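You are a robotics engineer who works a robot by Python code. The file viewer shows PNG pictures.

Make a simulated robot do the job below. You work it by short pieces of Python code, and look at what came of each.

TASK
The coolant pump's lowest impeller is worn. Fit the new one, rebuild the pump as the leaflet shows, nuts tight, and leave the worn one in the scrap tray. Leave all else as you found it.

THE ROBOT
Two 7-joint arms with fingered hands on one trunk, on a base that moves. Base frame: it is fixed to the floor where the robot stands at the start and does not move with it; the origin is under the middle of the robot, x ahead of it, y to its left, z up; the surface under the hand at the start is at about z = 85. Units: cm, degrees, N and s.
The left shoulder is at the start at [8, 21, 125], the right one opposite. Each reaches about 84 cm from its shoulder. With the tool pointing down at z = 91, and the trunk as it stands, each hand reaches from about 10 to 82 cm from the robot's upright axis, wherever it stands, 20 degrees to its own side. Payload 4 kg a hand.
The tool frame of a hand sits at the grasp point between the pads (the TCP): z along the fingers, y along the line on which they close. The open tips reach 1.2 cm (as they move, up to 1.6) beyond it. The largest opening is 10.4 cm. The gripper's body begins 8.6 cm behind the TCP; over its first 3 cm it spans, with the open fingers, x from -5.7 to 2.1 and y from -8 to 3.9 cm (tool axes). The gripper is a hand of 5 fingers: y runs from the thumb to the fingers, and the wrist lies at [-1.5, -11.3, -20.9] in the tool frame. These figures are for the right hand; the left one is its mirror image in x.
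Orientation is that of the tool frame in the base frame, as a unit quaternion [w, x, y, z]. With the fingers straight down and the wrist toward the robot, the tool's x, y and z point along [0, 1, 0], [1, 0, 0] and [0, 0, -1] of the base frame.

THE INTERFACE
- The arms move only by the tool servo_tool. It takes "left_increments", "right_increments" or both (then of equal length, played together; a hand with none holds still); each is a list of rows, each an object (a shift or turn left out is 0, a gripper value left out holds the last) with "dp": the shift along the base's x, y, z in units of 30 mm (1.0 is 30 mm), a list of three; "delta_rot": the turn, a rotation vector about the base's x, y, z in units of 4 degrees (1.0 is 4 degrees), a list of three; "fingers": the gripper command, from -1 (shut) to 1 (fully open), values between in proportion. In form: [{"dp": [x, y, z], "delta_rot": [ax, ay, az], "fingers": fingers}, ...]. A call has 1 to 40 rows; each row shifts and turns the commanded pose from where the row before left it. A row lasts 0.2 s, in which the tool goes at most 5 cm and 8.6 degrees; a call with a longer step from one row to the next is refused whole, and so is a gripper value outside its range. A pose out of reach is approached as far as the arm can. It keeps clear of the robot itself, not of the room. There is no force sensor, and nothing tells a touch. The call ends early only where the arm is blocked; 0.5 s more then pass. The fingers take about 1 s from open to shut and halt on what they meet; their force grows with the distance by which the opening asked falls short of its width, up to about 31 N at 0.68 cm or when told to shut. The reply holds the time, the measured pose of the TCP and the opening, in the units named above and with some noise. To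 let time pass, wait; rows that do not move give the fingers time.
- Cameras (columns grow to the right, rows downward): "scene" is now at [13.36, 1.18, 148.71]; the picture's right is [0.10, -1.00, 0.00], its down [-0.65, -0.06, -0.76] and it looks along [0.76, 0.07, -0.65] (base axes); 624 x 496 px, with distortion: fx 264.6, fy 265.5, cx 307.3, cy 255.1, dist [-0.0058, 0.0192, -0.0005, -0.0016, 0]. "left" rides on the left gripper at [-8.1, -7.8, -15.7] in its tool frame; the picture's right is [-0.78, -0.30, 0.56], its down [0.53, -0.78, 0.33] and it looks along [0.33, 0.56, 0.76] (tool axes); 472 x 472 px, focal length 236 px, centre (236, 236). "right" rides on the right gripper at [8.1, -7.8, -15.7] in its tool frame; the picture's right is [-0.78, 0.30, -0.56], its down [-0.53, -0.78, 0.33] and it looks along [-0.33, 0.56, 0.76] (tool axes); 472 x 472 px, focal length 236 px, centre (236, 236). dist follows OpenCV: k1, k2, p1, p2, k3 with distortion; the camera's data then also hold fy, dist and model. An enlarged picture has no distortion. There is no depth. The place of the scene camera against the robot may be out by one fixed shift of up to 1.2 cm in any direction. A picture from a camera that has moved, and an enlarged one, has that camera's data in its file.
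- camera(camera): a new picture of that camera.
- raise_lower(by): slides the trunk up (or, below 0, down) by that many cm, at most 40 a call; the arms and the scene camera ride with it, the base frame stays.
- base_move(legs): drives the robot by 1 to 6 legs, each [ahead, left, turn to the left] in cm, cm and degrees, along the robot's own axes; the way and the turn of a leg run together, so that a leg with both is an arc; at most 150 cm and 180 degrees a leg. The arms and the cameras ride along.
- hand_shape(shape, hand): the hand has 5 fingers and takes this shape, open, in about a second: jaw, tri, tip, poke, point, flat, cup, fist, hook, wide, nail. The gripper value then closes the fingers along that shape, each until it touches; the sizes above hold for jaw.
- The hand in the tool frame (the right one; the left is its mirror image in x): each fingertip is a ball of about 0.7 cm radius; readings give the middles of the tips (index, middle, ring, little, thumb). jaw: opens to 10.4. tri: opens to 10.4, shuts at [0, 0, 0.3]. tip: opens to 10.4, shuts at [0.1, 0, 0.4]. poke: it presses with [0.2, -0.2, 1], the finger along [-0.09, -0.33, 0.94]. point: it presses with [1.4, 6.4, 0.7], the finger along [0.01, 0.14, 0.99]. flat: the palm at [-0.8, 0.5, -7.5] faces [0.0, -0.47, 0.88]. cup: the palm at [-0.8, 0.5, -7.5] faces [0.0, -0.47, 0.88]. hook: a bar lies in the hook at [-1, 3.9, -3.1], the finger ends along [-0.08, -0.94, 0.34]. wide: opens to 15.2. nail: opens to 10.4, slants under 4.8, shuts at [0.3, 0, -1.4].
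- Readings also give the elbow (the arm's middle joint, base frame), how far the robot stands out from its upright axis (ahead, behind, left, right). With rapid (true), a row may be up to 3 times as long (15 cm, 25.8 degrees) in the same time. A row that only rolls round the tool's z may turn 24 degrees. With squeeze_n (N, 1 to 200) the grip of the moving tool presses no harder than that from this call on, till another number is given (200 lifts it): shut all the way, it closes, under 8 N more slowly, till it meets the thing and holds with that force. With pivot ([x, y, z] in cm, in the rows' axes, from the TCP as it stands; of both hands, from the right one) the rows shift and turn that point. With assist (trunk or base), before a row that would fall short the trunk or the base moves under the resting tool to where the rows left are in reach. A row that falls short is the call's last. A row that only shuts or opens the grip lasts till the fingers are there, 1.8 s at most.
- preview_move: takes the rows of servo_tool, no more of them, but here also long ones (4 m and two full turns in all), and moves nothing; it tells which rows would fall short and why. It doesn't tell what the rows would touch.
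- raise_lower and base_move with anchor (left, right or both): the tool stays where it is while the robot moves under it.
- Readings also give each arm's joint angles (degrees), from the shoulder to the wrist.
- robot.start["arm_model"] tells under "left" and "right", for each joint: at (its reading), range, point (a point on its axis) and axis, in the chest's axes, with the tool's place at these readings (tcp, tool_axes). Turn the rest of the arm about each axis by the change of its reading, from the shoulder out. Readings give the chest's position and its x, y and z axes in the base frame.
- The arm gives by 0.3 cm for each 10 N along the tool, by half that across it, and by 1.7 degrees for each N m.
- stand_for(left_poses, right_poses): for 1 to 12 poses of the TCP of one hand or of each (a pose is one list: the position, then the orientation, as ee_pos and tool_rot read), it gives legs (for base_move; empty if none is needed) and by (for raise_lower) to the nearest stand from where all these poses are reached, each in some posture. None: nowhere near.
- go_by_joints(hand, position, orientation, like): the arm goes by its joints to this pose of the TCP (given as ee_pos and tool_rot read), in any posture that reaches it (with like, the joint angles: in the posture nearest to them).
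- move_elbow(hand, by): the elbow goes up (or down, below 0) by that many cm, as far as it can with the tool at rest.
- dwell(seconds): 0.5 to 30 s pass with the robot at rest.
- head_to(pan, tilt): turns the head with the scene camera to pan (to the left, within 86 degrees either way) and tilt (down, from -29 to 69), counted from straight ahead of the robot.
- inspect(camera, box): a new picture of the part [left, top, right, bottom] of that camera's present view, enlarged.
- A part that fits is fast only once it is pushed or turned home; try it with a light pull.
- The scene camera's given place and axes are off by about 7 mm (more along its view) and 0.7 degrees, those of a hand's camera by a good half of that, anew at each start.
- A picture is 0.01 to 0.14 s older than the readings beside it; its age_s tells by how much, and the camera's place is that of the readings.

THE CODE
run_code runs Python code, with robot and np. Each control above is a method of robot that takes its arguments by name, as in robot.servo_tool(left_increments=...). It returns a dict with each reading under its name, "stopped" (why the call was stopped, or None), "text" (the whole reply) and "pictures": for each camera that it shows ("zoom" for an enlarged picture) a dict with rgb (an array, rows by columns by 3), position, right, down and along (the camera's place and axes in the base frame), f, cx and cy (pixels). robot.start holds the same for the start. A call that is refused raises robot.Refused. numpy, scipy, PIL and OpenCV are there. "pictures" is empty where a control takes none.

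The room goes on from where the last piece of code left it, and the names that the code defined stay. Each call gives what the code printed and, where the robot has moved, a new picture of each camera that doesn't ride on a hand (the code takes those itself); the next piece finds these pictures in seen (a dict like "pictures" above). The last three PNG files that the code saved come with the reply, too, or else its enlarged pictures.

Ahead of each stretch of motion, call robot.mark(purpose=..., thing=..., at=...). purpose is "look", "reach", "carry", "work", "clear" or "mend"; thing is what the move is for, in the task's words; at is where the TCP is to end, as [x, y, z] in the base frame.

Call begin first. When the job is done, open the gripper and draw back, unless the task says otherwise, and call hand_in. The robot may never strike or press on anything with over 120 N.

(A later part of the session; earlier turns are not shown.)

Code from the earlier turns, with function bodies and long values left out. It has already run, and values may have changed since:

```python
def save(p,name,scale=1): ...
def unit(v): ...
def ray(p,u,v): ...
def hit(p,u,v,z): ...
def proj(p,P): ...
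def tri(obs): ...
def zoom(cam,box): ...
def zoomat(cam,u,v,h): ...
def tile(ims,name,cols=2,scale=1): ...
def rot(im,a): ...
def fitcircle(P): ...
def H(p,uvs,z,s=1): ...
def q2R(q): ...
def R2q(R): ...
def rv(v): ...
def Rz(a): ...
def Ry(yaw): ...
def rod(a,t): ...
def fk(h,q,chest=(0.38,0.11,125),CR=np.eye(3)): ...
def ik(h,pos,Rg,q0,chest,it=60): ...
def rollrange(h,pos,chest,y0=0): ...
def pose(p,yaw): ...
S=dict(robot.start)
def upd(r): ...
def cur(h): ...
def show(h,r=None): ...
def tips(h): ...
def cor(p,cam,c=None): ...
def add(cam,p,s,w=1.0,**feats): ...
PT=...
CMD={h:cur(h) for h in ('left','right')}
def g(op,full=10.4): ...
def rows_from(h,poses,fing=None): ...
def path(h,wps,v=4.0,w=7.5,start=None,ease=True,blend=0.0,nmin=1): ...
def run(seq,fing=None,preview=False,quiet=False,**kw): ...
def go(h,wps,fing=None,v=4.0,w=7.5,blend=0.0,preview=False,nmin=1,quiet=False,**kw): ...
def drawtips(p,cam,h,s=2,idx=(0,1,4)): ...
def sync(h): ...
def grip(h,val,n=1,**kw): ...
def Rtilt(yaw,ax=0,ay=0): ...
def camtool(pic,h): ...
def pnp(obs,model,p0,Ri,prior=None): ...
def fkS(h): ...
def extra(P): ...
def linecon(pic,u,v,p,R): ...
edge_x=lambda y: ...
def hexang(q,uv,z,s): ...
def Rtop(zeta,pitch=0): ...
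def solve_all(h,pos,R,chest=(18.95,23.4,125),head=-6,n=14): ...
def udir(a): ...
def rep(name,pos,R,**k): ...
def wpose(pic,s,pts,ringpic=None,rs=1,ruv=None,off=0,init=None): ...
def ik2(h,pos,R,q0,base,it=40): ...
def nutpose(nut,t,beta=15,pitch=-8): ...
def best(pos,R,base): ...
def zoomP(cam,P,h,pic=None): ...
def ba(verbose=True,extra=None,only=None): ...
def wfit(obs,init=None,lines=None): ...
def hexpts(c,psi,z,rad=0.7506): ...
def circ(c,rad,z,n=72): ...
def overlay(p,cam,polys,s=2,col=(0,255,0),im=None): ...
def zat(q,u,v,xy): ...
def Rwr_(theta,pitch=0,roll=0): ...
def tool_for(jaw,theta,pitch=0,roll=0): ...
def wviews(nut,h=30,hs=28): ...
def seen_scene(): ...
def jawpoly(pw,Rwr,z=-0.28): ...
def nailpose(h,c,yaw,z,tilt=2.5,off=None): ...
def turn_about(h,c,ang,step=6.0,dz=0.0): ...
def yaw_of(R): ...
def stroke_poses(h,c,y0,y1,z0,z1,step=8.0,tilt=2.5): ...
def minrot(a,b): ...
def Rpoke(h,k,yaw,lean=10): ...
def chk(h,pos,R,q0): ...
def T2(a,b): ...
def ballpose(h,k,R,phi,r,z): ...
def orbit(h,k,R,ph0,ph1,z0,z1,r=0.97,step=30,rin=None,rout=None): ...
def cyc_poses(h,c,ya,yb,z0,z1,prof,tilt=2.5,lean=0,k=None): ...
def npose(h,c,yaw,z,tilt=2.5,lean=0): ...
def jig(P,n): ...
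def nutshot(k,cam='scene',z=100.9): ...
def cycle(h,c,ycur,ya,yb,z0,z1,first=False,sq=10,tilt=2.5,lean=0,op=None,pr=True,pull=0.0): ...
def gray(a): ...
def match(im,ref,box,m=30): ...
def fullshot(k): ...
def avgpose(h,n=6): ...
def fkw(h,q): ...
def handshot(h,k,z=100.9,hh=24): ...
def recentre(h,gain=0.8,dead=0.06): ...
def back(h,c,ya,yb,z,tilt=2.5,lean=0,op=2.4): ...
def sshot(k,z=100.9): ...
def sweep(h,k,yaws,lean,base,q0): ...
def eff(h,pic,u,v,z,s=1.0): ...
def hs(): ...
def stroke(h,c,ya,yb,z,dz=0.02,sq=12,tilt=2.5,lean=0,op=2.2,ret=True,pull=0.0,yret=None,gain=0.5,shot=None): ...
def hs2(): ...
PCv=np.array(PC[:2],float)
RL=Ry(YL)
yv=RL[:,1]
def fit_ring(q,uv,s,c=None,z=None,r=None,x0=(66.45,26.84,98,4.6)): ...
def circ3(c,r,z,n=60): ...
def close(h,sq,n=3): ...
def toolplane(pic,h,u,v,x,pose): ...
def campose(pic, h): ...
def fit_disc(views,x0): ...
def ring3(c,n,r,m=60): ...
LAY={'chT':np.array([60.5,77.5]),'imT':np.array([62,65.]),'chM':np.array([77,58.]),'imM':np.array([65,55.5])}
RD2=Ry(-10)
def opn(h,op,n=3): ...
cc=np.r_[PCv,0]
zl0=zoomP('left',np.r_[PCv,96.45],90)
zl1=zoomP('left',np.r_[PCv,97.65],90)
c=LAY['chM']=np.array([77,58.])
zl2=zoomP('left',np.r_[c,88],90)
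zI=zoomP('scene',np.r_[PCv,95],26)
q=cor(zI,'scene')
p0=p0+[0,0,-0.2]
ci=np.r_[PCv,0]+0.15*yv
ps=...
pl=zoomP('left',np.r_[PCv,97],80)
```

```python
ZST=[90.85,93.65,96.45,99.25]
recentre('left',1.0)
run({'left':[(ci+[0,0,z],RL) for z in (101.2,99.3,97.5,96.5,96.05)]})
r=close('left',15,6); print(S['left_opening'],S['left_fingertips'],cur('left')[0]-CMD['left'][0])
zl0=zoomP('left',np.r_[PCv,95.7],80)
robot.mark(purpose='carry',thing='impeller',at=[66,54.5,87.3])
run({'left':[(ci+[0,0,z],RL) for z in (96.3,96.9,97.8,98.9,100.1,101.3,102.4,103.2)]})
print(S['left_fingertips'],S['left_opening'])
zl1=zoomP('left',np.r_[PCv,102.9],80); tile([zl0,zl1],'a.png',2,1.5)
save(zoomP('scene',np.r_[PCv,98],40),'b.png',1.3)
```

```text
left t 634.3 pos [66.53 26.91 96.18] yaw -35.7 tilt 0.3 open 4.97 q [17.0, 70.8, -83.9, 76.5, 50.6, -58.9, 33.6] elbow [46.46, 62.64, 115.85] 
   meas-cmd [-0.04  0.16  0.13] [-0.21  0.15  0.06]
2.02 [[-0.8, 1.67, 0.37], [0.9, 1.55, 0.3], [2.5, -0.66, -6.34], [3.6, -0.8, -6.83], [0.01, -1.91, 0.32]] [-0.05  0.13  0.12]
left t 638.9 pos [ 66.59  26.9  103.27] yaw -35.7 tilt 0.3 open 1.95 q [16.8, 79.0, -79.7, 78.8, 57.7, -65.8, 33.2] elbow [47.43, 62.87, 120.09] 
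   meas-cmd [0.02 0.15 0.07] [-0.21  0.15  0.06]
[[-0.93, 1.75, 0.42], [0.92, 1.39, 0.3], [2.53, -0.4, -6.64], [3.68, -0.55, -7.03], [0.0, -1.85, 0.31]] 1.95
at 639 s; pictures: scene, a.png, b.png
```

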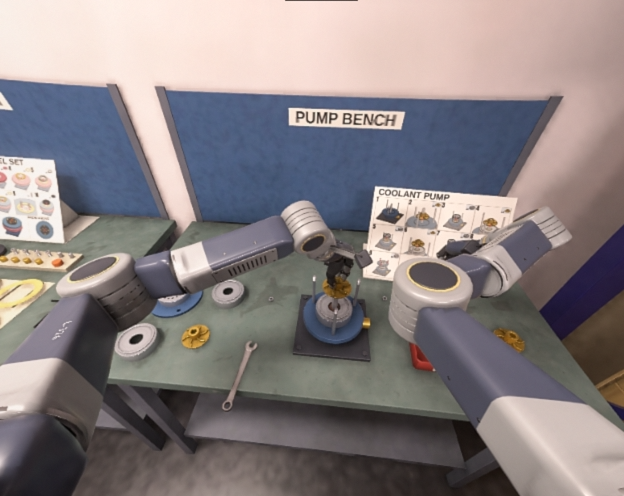

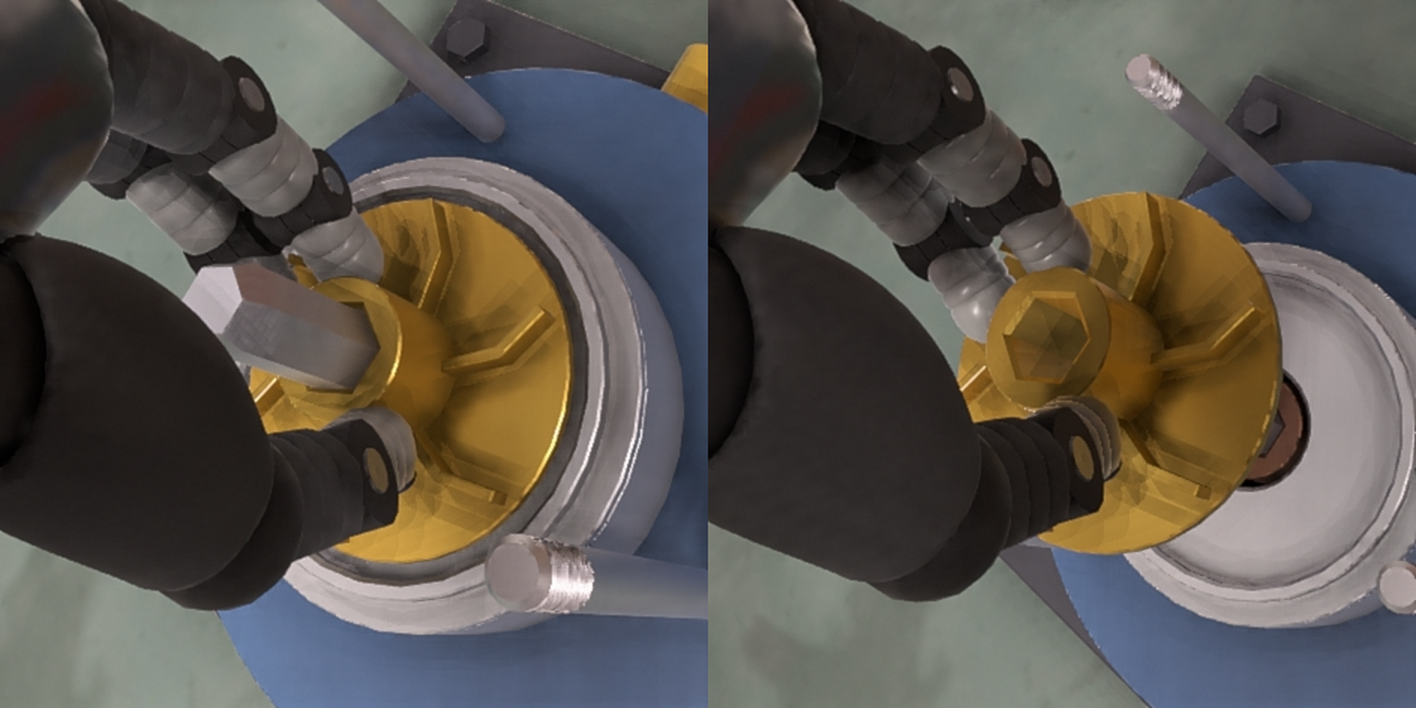

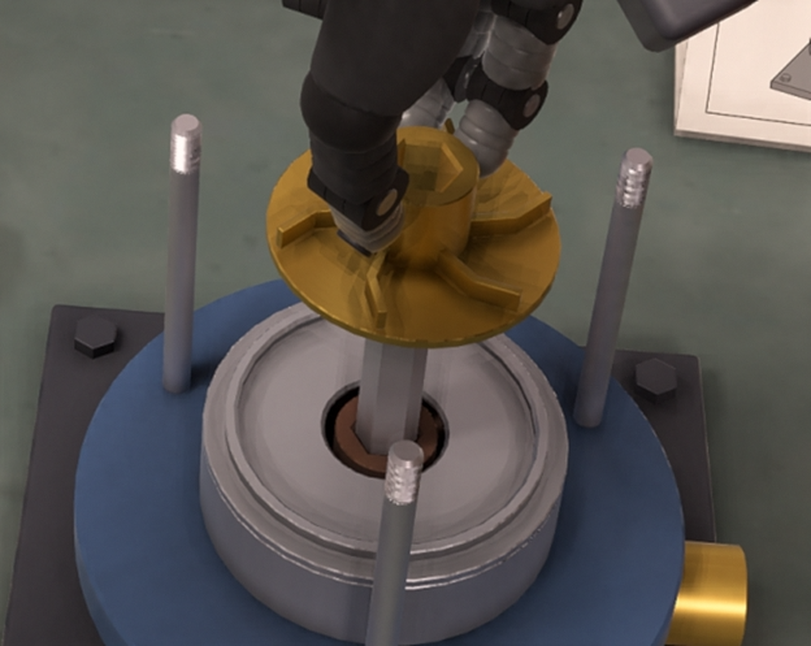

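```python
recentre('left',0.7)
p0,_=CMD['left']; c=LAY['imM']=np.array([66,54.5])
ps=path('left',[(p0+[0,0,2.2],RL),(np.array([66.2,39,104.5]),Ry(-29)),(np.array([66,51,96]),Ry(-15)),(np.r_[c,92],RD2),(np.r_[c,88.8],RD2)],v=3.8,w=5,blend=1.2)+[(np.r_[c,88.0],RD2),(np.r_[c,87.55],RD2)]
run({'left':ps})
e=cur('left')[0][2]-87.55
if e>0.1: run({'left':[(np.r_[c,87.45],RD2)]})
robot.mark(purpose='clear',thing='impeller',at=[66,54,92])
opn('left',4.5,3); print(S['left_fingertips'])
PIC_imM=zoomP('left',np.r_[c,87.3],80); save(PIC_imM,'b.png',1.3); POSE_imM=cur('left')
recentre('left',0.7); p0,_=CMD['left']
robot.mark(purpose='reach',thing='chamber',at=[66.5,26.8,93.15])
ps=path('left',[(p0+[0,0,4.0],RD2),(np.array([66,47,100]),Ry(-20)),(np.array([66.3,35,105.3]),Ry(-33)),(cc+[0,0,104.8],RL),(cc+[0,0,100.5],RL)],v=4.0,blend=1.0)
run({'left':ps},{'left':[None,None,1.0]})
print(S['left_fingertips'],S['left_opening'])
pl=zoomP('left',np.r_[PCv,95],95)
save({'rgb':overlay(pl,'left',[circ3(PCv,4.72,93.65),circ3(PCv,1.69,93.65),hexpts(PCv,24,100.08,0.61)])},'a.png')
```

```text
left t 642.8 pos [66.1  54.56 87.71] yaw -9.8 tilt 0.3 open 1.89 q [60.8, 57.8, -95.0, 89.3, 37.5, -53.4, 34.7] elbow [31.99, 77.45, 110.27] 
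   meas-cmd [0.1  0.06 0.16] [0.25 0.06 0.18]
left t 643.3 pos [66.05 54.51 87.69] yaw -9.8 tilt 0.3 open 1.89 q [60.9, 57.7, -95.1, 89.4, 37.3, -53.4, 34.8] elbow [31.99, 77.45, 110.27] 
   meas-cmd [0.05 0.01 0.24] [0.25 0.06 0.18]
[[-0.74, 2.98, 0.39], [0.84, 2.91, 0.45], [2.48, -0.75, -5.67], [3.67, -0.76, -6.21], [-0.05, -3.1, 0.3]]
left t 648.1 pos [ 66.41  26.85 100.43] yaw -35.7 tilt 0.1 open 9.83 q [16.8, 76.1, -82.0, 78.4, 54.8, -63.1, 34.0] elbow [47.24, 62.68, 118.68] 
   meas-cmd [-0.04  0.01 -0.07] [ 0.05 -0.1   0.06]
[[-0.81, 5.35, 0.44], [0.86, 5.89, 0.41], [2.48, -0.75, -5.67], [3.67, -0.76, -6.21], [0.03, -5.91, 0.2]] 9.83
at 648 s; pictures: scene, b.png, a.png
```

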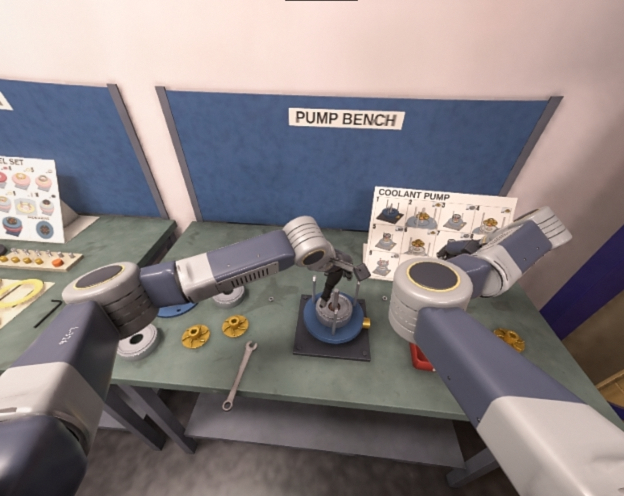

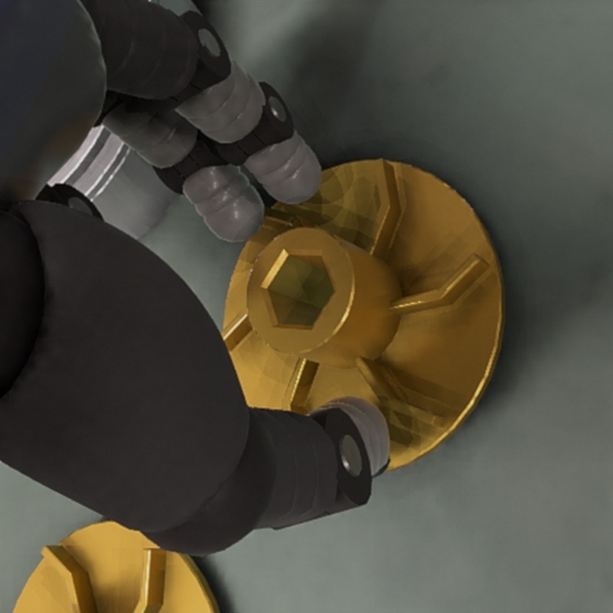

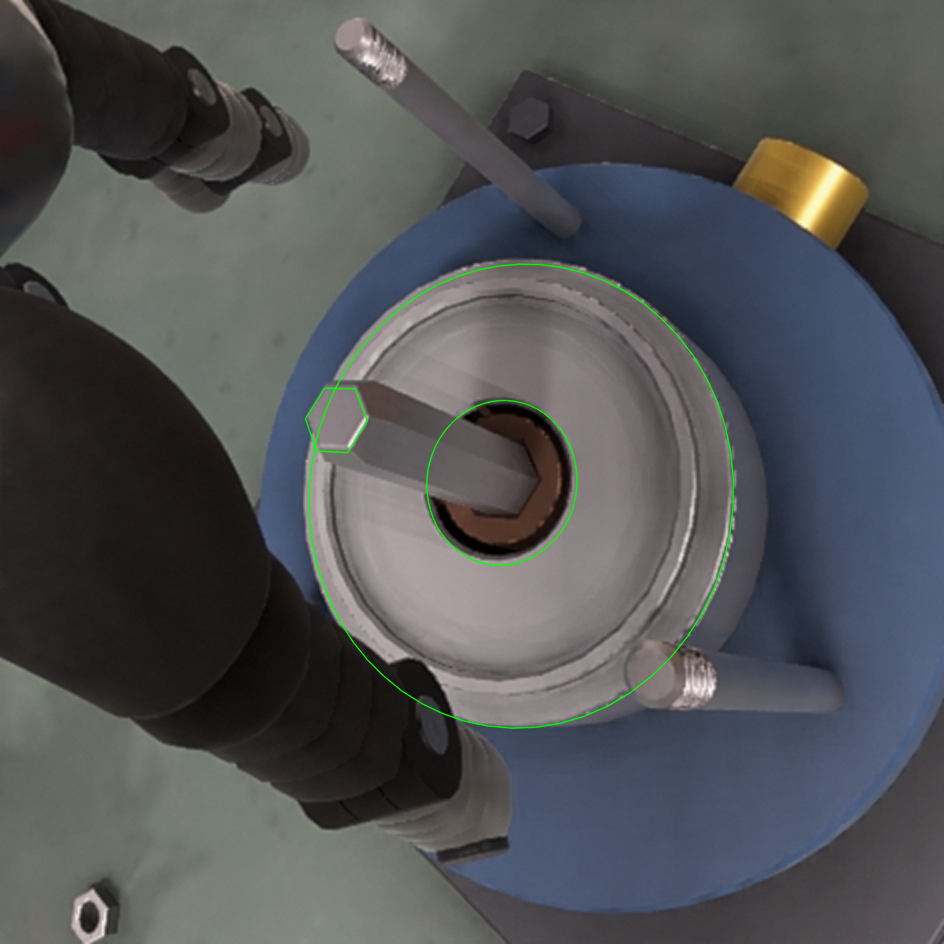

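```python
run({'left':[(cc+[0,0,z],RL) for z in (99.4,97.6,96.0,95.2)]})
print(S['left_fingertips'])
if S['left_fingertips'][0][1]>5.55:
    recentre('left',0.6)
    run({'left':[(cc+[0,0,z],RL) for z in (94.4,93.6,93.15)]})
    print(S['left_fingertips'])
save(zoomP('left',np.r_[PCv,95],110),'a.png',1.7); save(zoomP('scene',np.r_[PCv,96],45),'b.png',1.4)
```

```text
left t 649.8 pos [66.31 26.99 95.38] yaw -35.7 tilt 0.1 open 9.83 q [17.0, 70.0, -84.7, 76.4, 49.4, -58.1, 34.1] elbow [46.44, 62.38, 115.6] 
   meas-cmd [-0.14  0.15  0.18] [ 0.05 -0.1   0.06]
[[-0.81, 5.35, 0.44], [0.86, 5.89, 0.41], [2.48, -0.75, -5.67], [3.67, -0.76, -6.21], [0.03, -5.91, 0.2]]
at 650 s; pictures: scene, a.png, b.png
```

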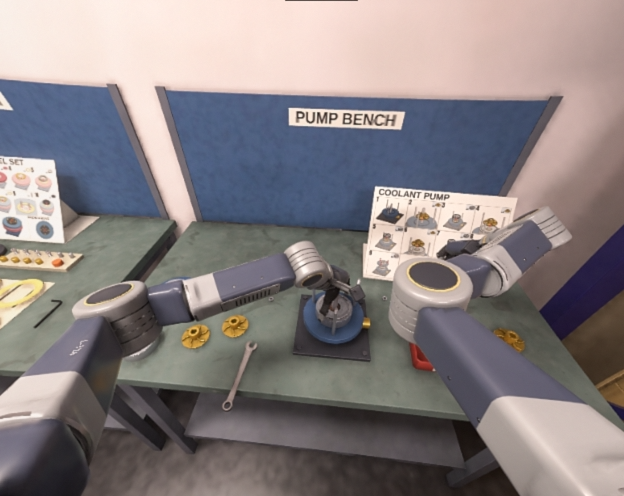

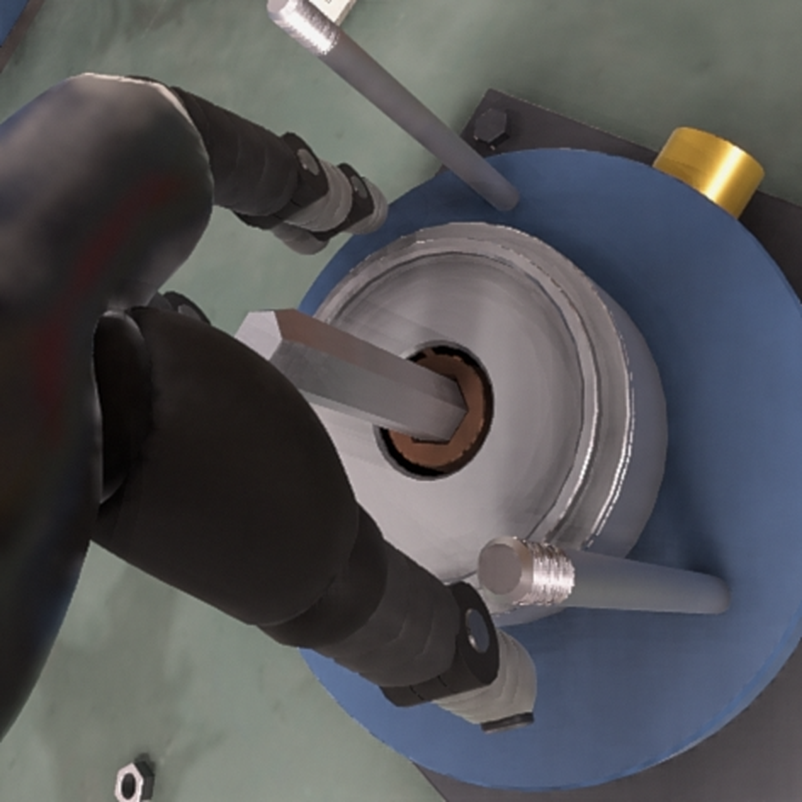

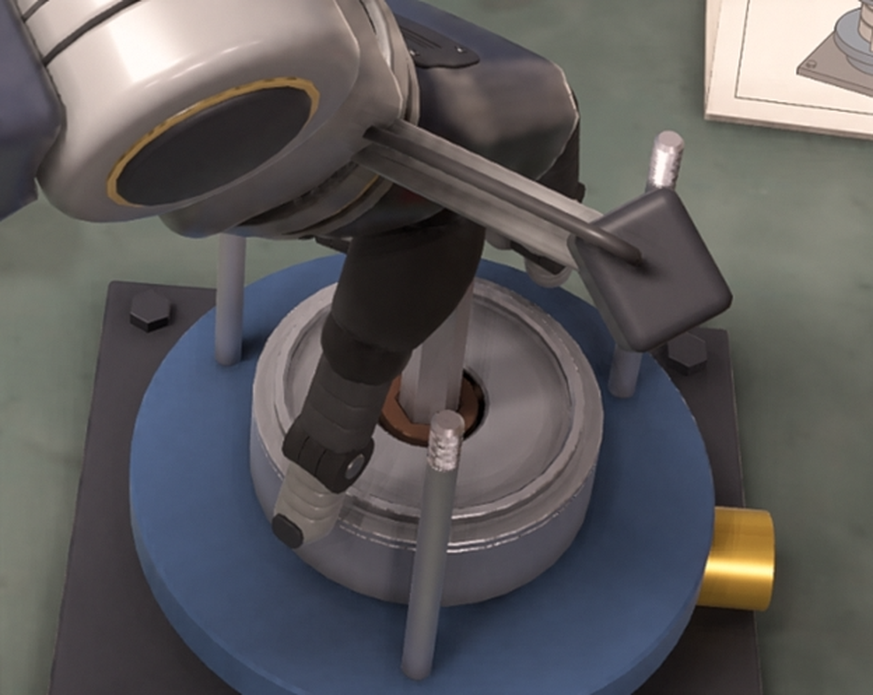

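```python
recentre('left',0.8)
c2=cc+0.17*yv
run({'left':[(c2+[0,0,z],RL) for z in (95.0,94.3,93.6,93.15)]})
print(S['left_fingertips'])
ok=abs(cur('left')[0][2]-93.15)<0.3
if ok:
    r=close('left',25,6); print(S['left_opening'],S['left_fingertips'],cur('left')[0]-CMD['left'][0])
    zl0=zoomP('left',np.r_[PCv,93.65],90)
    robot.mark(purpose='carry',thing='chamber',at=[72,46,100])
    run({'left':[(c2+[0,0,z],RL) for z in (93.3,93.6,94.0,94.35)]})
    print(S['left_opening'],S['left_fingertips'])
    zl1=zoomP('left',np.r_[PCv,94.85],90); tile([zl0,zl1],'a.png',2,1.7)
save(zoomP('scene',np.r_[PCv,95],40),'b.png',1.4)
```

```text
left t 651.1 pos [66.69 26.58 93.12] yaw -35.7 tilt 0.1 open 9.84 q [16.1, 68.7, -86.4, 74.1, 48.4, -55.3, 34.5] elbow [46.42, 62.32, 114.74] 
   meas-cmd [ 0.1  -0.16 -0.03] [ 0.05 -0.1   0.06]
[[-0.87, 5.52, 0.32], [0.86, 5.89, 0.41], [2.48, -0.75, -5.67], [3.67, -0.76, -6.21], [-0.01, -6.0, 0.18]]
8.83 [[-0.85, 5.02, 0.36], [0.94, 5.17, 0.44], [2.55, -0.66, -6.37], [3.56, -0.67, -6.9], [0.02, -5.4, 0.35]] [-0.07 -0.07  0.01]
left t 654.4 pos [66.66 26.56 94.39] yaw -35.8 tilt 0.1 open 8.84 q [16.4, 69.7, -85.5, 75.1, 49.2, -56.9, 34.3] elbow [46.28, 62.54, 115.31] 
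   meas-cmd [ 0.07 -0.18  0.04] [-0.1  -0.05 -0.04]
8.84 [[-0.85, 5.02, 0.36], [0.94, 5.17, 0.44], [2.53, -0.5, -6.48], [3.72, -0.47, -6.96], [-0.02, -5.29, 0.37]]
at 654 s; pictures: scene, a.png, b.png
```

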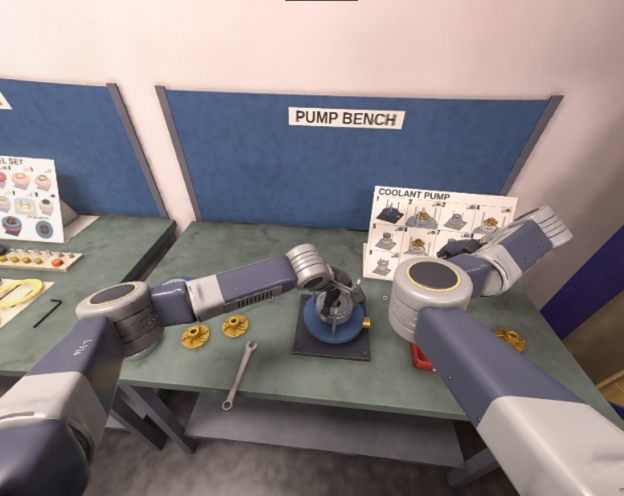

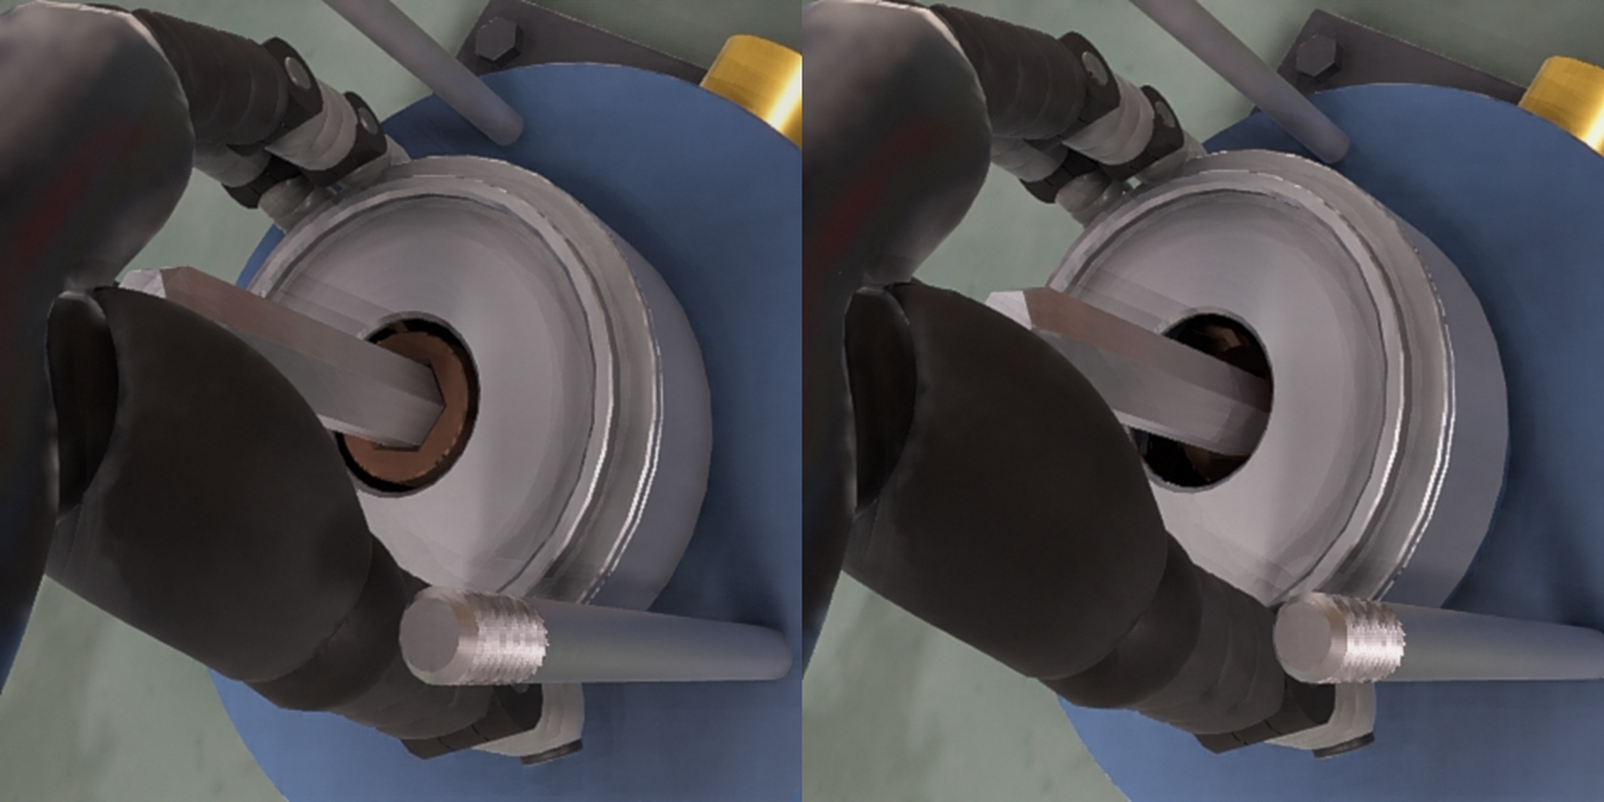

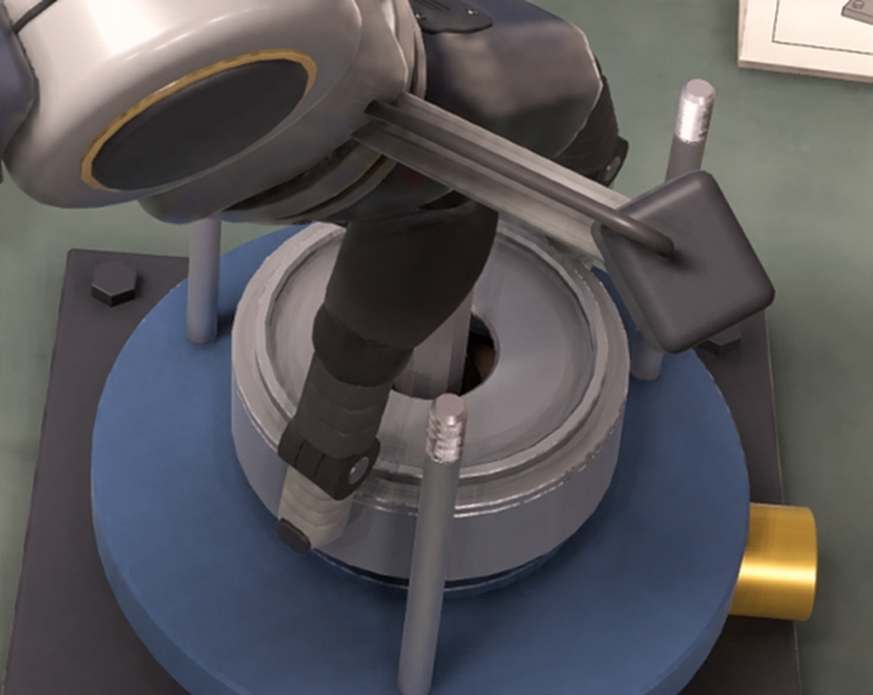

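```python
cL=np.array([66.5,44.5])
robot.mark(purpose='carry',thing='chamber',at=[66.5,44.5,87.4])
ps=[(c2+[0,0,z],RL) for z in (95.0,96.3,98.0,100,102)]
ps+=path('left',[(c2+[0,0,105.4],RL),(np.array([66.5,38,105.2]),RL),(np.array([66.5,44.0,100]),RL),(np.r_[cL,94],RL),(np.r_[cL,88.7],RL)],v=3.3,w=5,blend=0.9,start=ps[-1])+[(np.r_[cL,87.9],RL),(np.r_[cL,87.45],RL)]
run({'left':ps})
print(S['left_opening'],S['left_fingertips'])
zI=zoomP('scene',np.r_[PCv,93],28); save(zI,'b.png',1.8)
zl2=zoomP('left',np.r_[cL,88],100); save(zl2,'a.png',1.3)
```

```text
left t 658.5 pos [66.45 44.31 87.44] yaw -35.7 tilt 0.1 open 8.82 q [47.4, 58.2, -91.2, 82.2, 53.1, -48.1, 8.8] elbow [36.76, 73.77, 110.4] 
   meas-cmd [-0.05 -0.19 -0.01] [-0.1  -0.05  0.06]
8.82 [[-0.82, 4.91, 0.48], [0.94, 5.17, 0.44], [2.54, -0.34, -6.56], [3.65, -0.53, -6.95], [-0.02, -5.29, 0.37]]
at 659 s; pictures: scene, b.png, a.png
```

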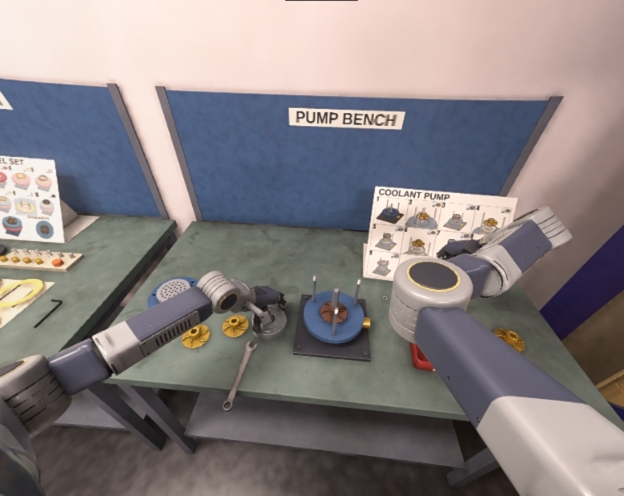

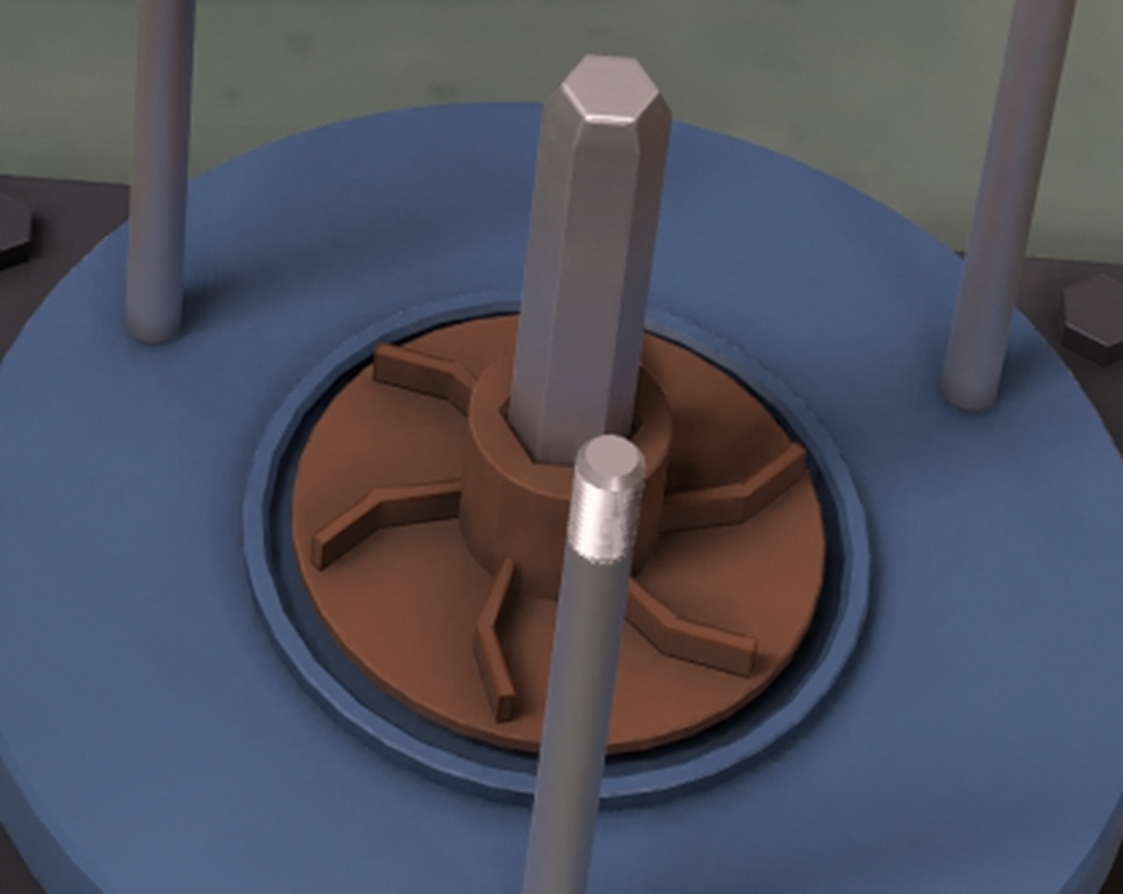

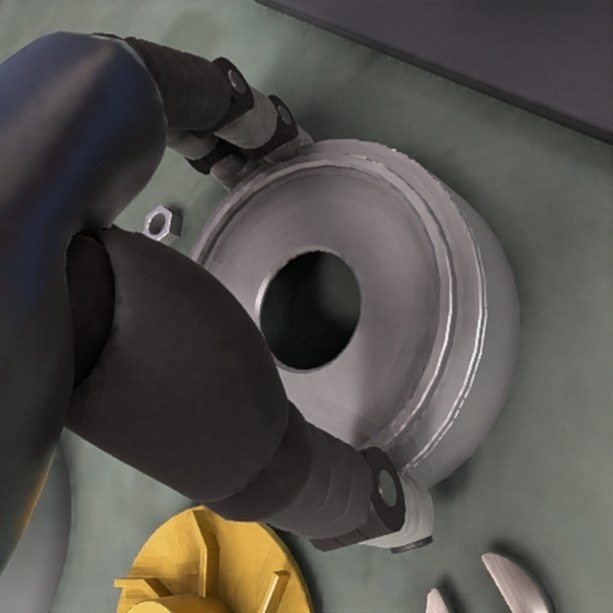

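```python
robot.mark(purpose='reach',thing='worn impeller',at=[66.5,26.8,93.4])
r=upd(robot.hand_shape(shape='tri',hand='right'))
recentre('right',0.7)
YR=24.2; RR=Rtilt(YR,-1.5); yr=Ry(YR)[:,1]
cr=np.r_[PCv,0]+0.0*yr
ps=path('right',[(np.array([68.5,10,105]),Rtilt(20,0)),(np.array([66.8,22,105.3]),RR),(cr+[0,0,104.8],RR),(cr+[0,0,102.3],RR)],v=3.8,blend=1.0)
run({'right':ps},preview=True)
run({'right':ps},{'right':[g(4.6)]})
print(S['right_fingertips'],S['right_opening'])
pr=zoomP('right',np.r_[PCv,96],90)
save({'rgb':overlay(pr,'right',[circ3(PCv,1.33,93.62),hexpts(PCv,24,100.08,0.61)]+[circ3(PT[k],0.3,101.07) for k in 'ABC'])},'a.png')
```

```text
11 rows: every row is in reach
right fingertips at the last pose, as now bent (base frame): [[71.2, 29.9, 102.0], [72.0, 28.3, 102.0], [66.8, 24.2, 107.9], [67.1, 23.1, 108.5], [61.1, 24.5, 101.9]]
right t 662.3 pos [ 66.58  26.86 102.07] yaw 23.9 tilt 1.6 open 4.54 q [-58.0, 81.2, 86.5, 84.4, -47.8, -71.5, -60.5] elbow [31.37, 37.98, 121.06] 
   meas-cmd [ 0.13  0.02 -0.23] [ 0.11 -0.05 -0.28]
[[0.85, 2.99, 0.34], [-0.91, 2.98, 0.38], [-2.53, -0.7, -5.52], [-3.58, -0.81, -6.04], [0.0, -3.07, 0.32]] 4.54
at 662 s; pictures: scene, a.png
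```

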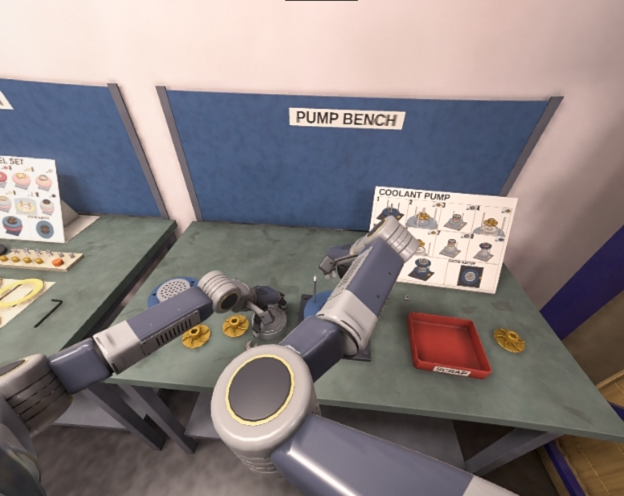

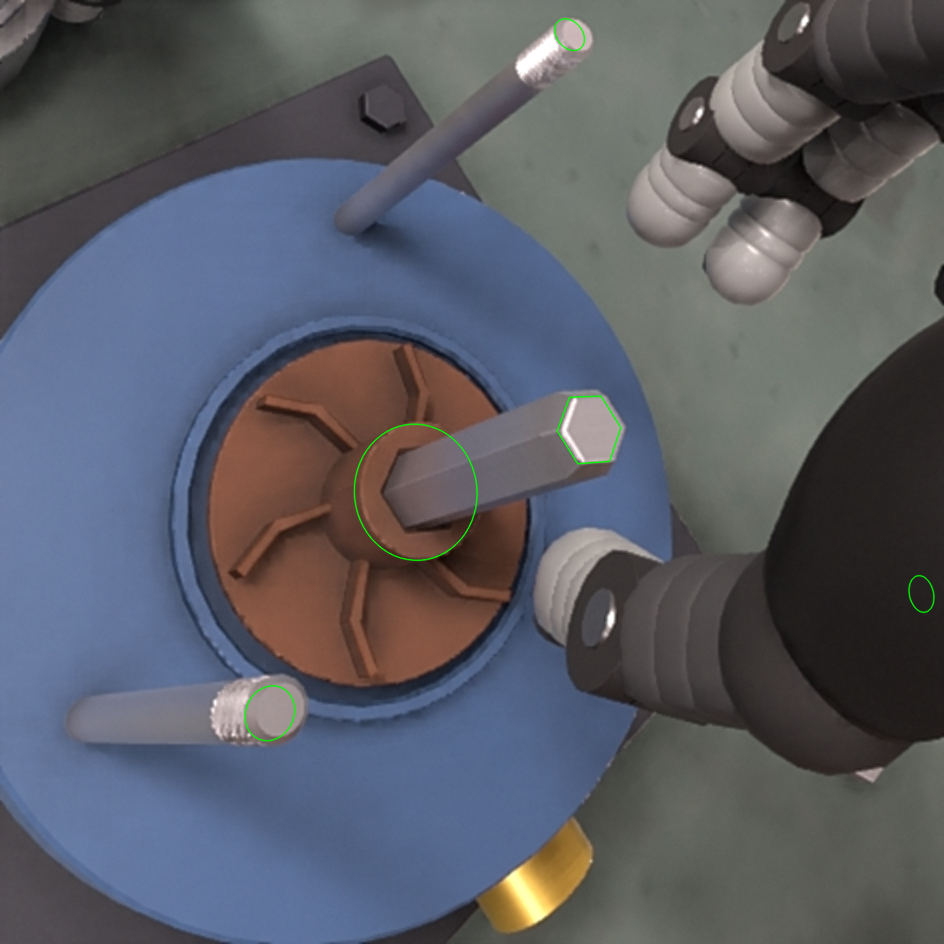

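```python
recentre('right',0.8)
run({'right':[(cr+[0,0,z],RR) for z in (101.2,99.2,97.2,95.6,94.5,93.8,93.45)]})
print(S['right_fingertips'],S['right_opening'])
e=cur('right')[0]-CMD['right'][0]
if np.linalg.norm(e)<0.35:
    r=close('right',15,6); print(S['right_opening'],S['right_fingertips'],cur('right')[0]-CMD['right'][0])
pr=zoomP('right',np.r_[PCv,95],100); save(pr,'a.png',1.8)
```

```text
right t 664.0 pos [66.34 26.78 93.48] yaw 24.0 tilt 1.3 open 4.54 q [-57.7, 71.9, 93.0, 80.5, -38.4, -63.8, -63.8] elbow [30.79, 37.14, 116.85] 
   meas-cmd [-0.11 -0.06  0.03] [ 0.04  0.27 -0.21]
[[0.85, 2.99, 0.34], [-0.91, 2.98, 0.38], [-2.53, -0.7, -5.52], [-3.58, -0.81, -6.04], [0.0, -3.07, 0.32]] 4.54
1.81 [[0.82, 1.59, 0.42], [-0.76, 1.54, 0.33], [-2.5, -0.61, -6.43], [-3.67, -0.61, -6.95], [0.12, -1.92, 0.29]] [-0.12 -0.04  0.04]
at 667 s; pictures: scene, a.png
```

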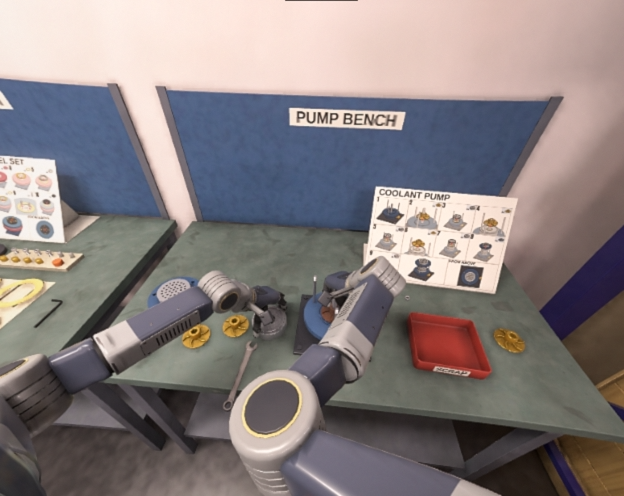

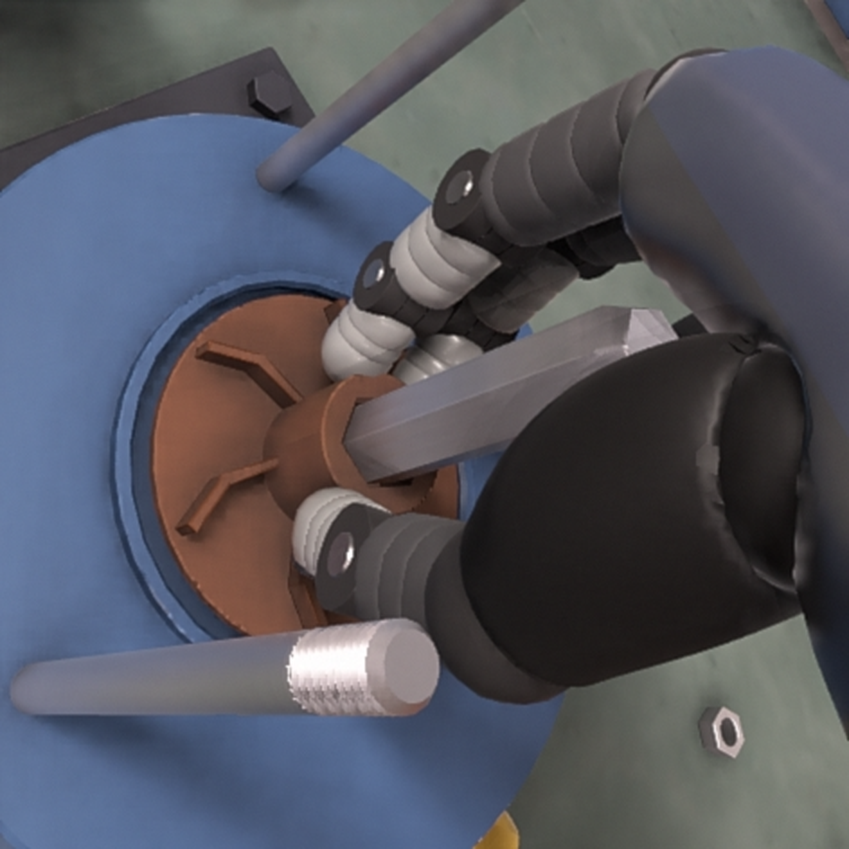

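```python
robot.mark(purpose='carry',thing='worn impeller',at=[60,-2.3,88])
run({'right':[(cr+[0,0,z],RR) for z in (93.7,94.3,95.2,96.4,97.8,99.3,100.8,102.2,103.2,103.7)]})
print(S['right_opening'],S['right_fingertips'])
pr=zoomP('right',np.r_[PCv,103.4],80); save(pr,'a.png',1.6)
zN=zoomP('scene',[62,-21.7,86.5],20); save(zN,'b.png',1.8)
zT=zoomP('scene',[60,-2,86.5],52); save(zT,'c.png',1.3)
```

```text
right t 669.2 pos [ 66.37  27.06 103.86] yaw 24.0 tilt 1.3 open 1.76 q [-57.9, 82.8, 84.9, 84.6, -49.7, -73.3, -59.6] elbow [31.42, 38.22, 122.16] 
   meas-cmd [-0.08  0.22  0.16] [ 0.04  0.27 -0.21]
1.76 [[1.03, 1.39, 0.44], [-0.92, 1.62, 0.38], [-2.45, -0.35, -6.56], [-3.77, -0.5, -7.06], [0.12, -1.92, 0.29]]
at 669 s; pictures: scene, a.png, b.png, c.png
```

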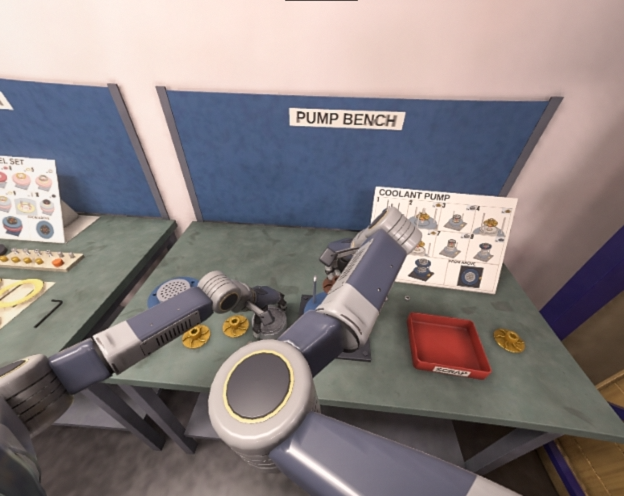

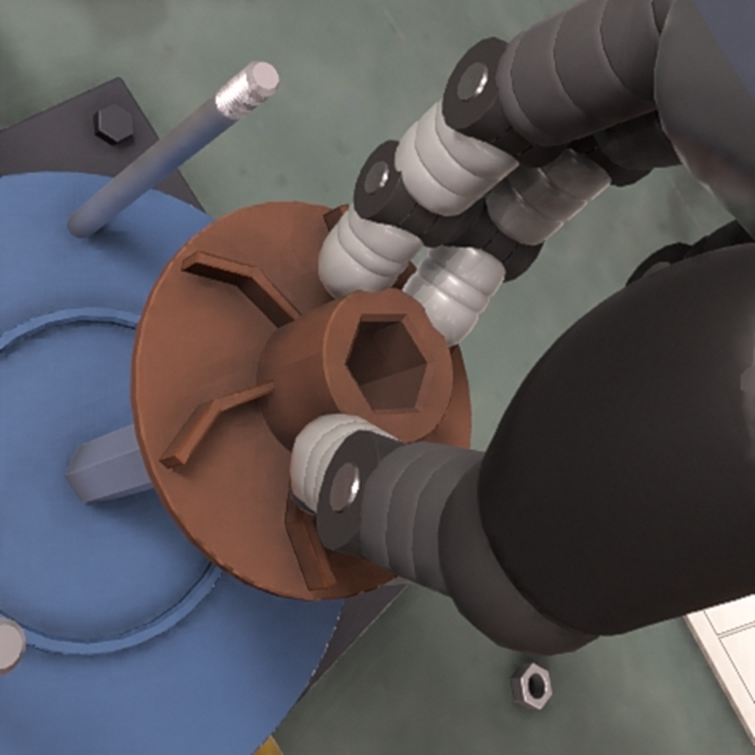

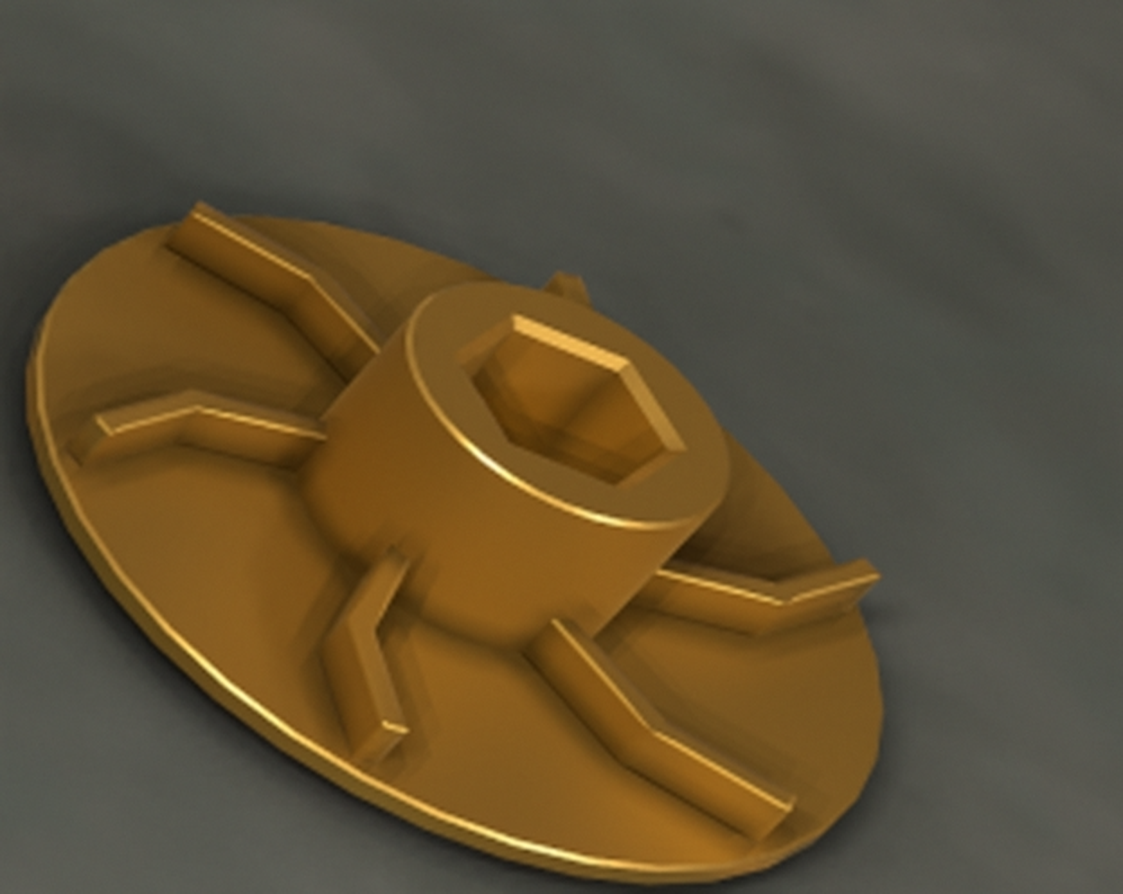

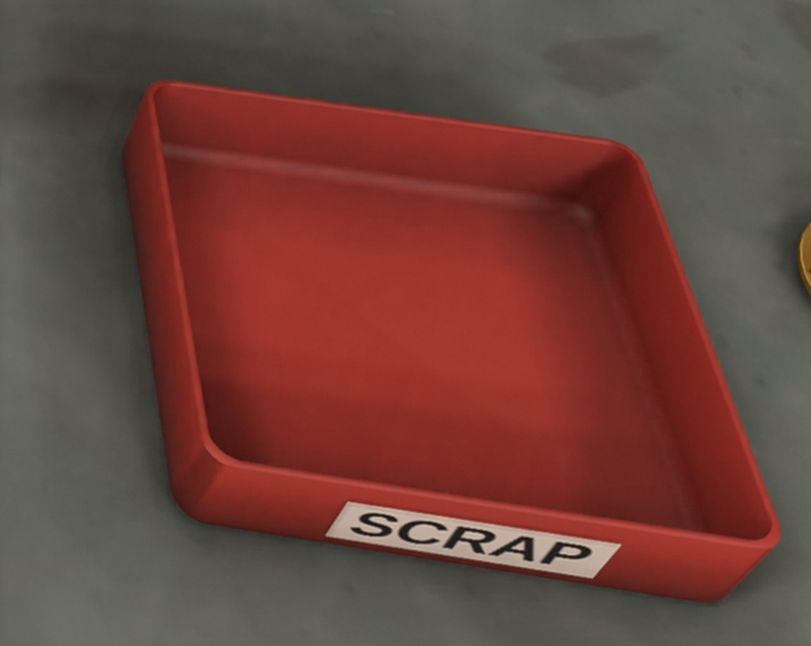

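```python
q=cor(zN,'scene')
cN,psiN,rN=hexang(q,np.array([(514,316),(628,359),(688,451),(621,487),(507,443),(456,356)],float),87.8,1.8); print('new',cN,psiN,rN)
print(fit_ring(q,[(38,390),(250,215),(882,700),(660,868),(200,665),(500,835),(110,245)],1.8,z=85.62,x0=(62,-21,0,3.6)))
q=cor(zT,'scene'); Tc=np.array([hit(q,u/1.3,v/1.3,88.0) for u,v in [(150,80),(636,140),(783,545),(210,460)]]); print(Tc,Tc.mean(0))
cTr=Tc.mean(0)[:2]; RTr=Rtilt(8,0)
recentre('right',0.7); p0,_=CMD['right']
ps=path('right',[(p0+[0,0,1.6],RR),(np.array([64,13,104]),Rtilt(18,0)),(np.r_[cTr+[0.6,2],95],RTr),(np.r_[cTr,92],RTr),(np.r_[cTr,89.3],RTr)],v=3.8,w=5,blend=1.2)+[(np.r_[cTr,88.5],RTr),(np.r_[cTr,88.0],RTr)]
run({'right':ps})
save(zoomP('right',np.r_[cTr,87],110),'a.png',1.5); save(zoomP('scene',np.r_[cTr,87],40),'b.png',1.3)
```

```text
new [ 61.71 -21.02] 57.43457892297968 0.9583731085535617
((array([ 61.7 , -20.98]), 85.62, np.float64(3.582635465286056)), array([-0.01, -0.  ,  0.01, -0.  ,  0.03, -0.03, -0.  ]))
[[ 69.02   4.41  88.  ]
 [ 66.39 -12.38  88.  ]
 [ 51.56  -9.65  88.  ]
 [ 54.3    7.02  88.  ]] [60.32 -2.65 88.  ]
right t 672.5 pos [60.35 -2.84 88.17] yaw 7.9 tilt 0.1 open 1.84 q [-21.1, 67.2, 99.4, 82.0, -30.2, -73.8, -88.2] elbow [40.51, 22.82, 114.69] 
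   meas-cmd [ 0.03 -0.19  0.17] [ 0.08  0.09 -0.13]
at 672 s; pictures: scene, a.png, b.png
```

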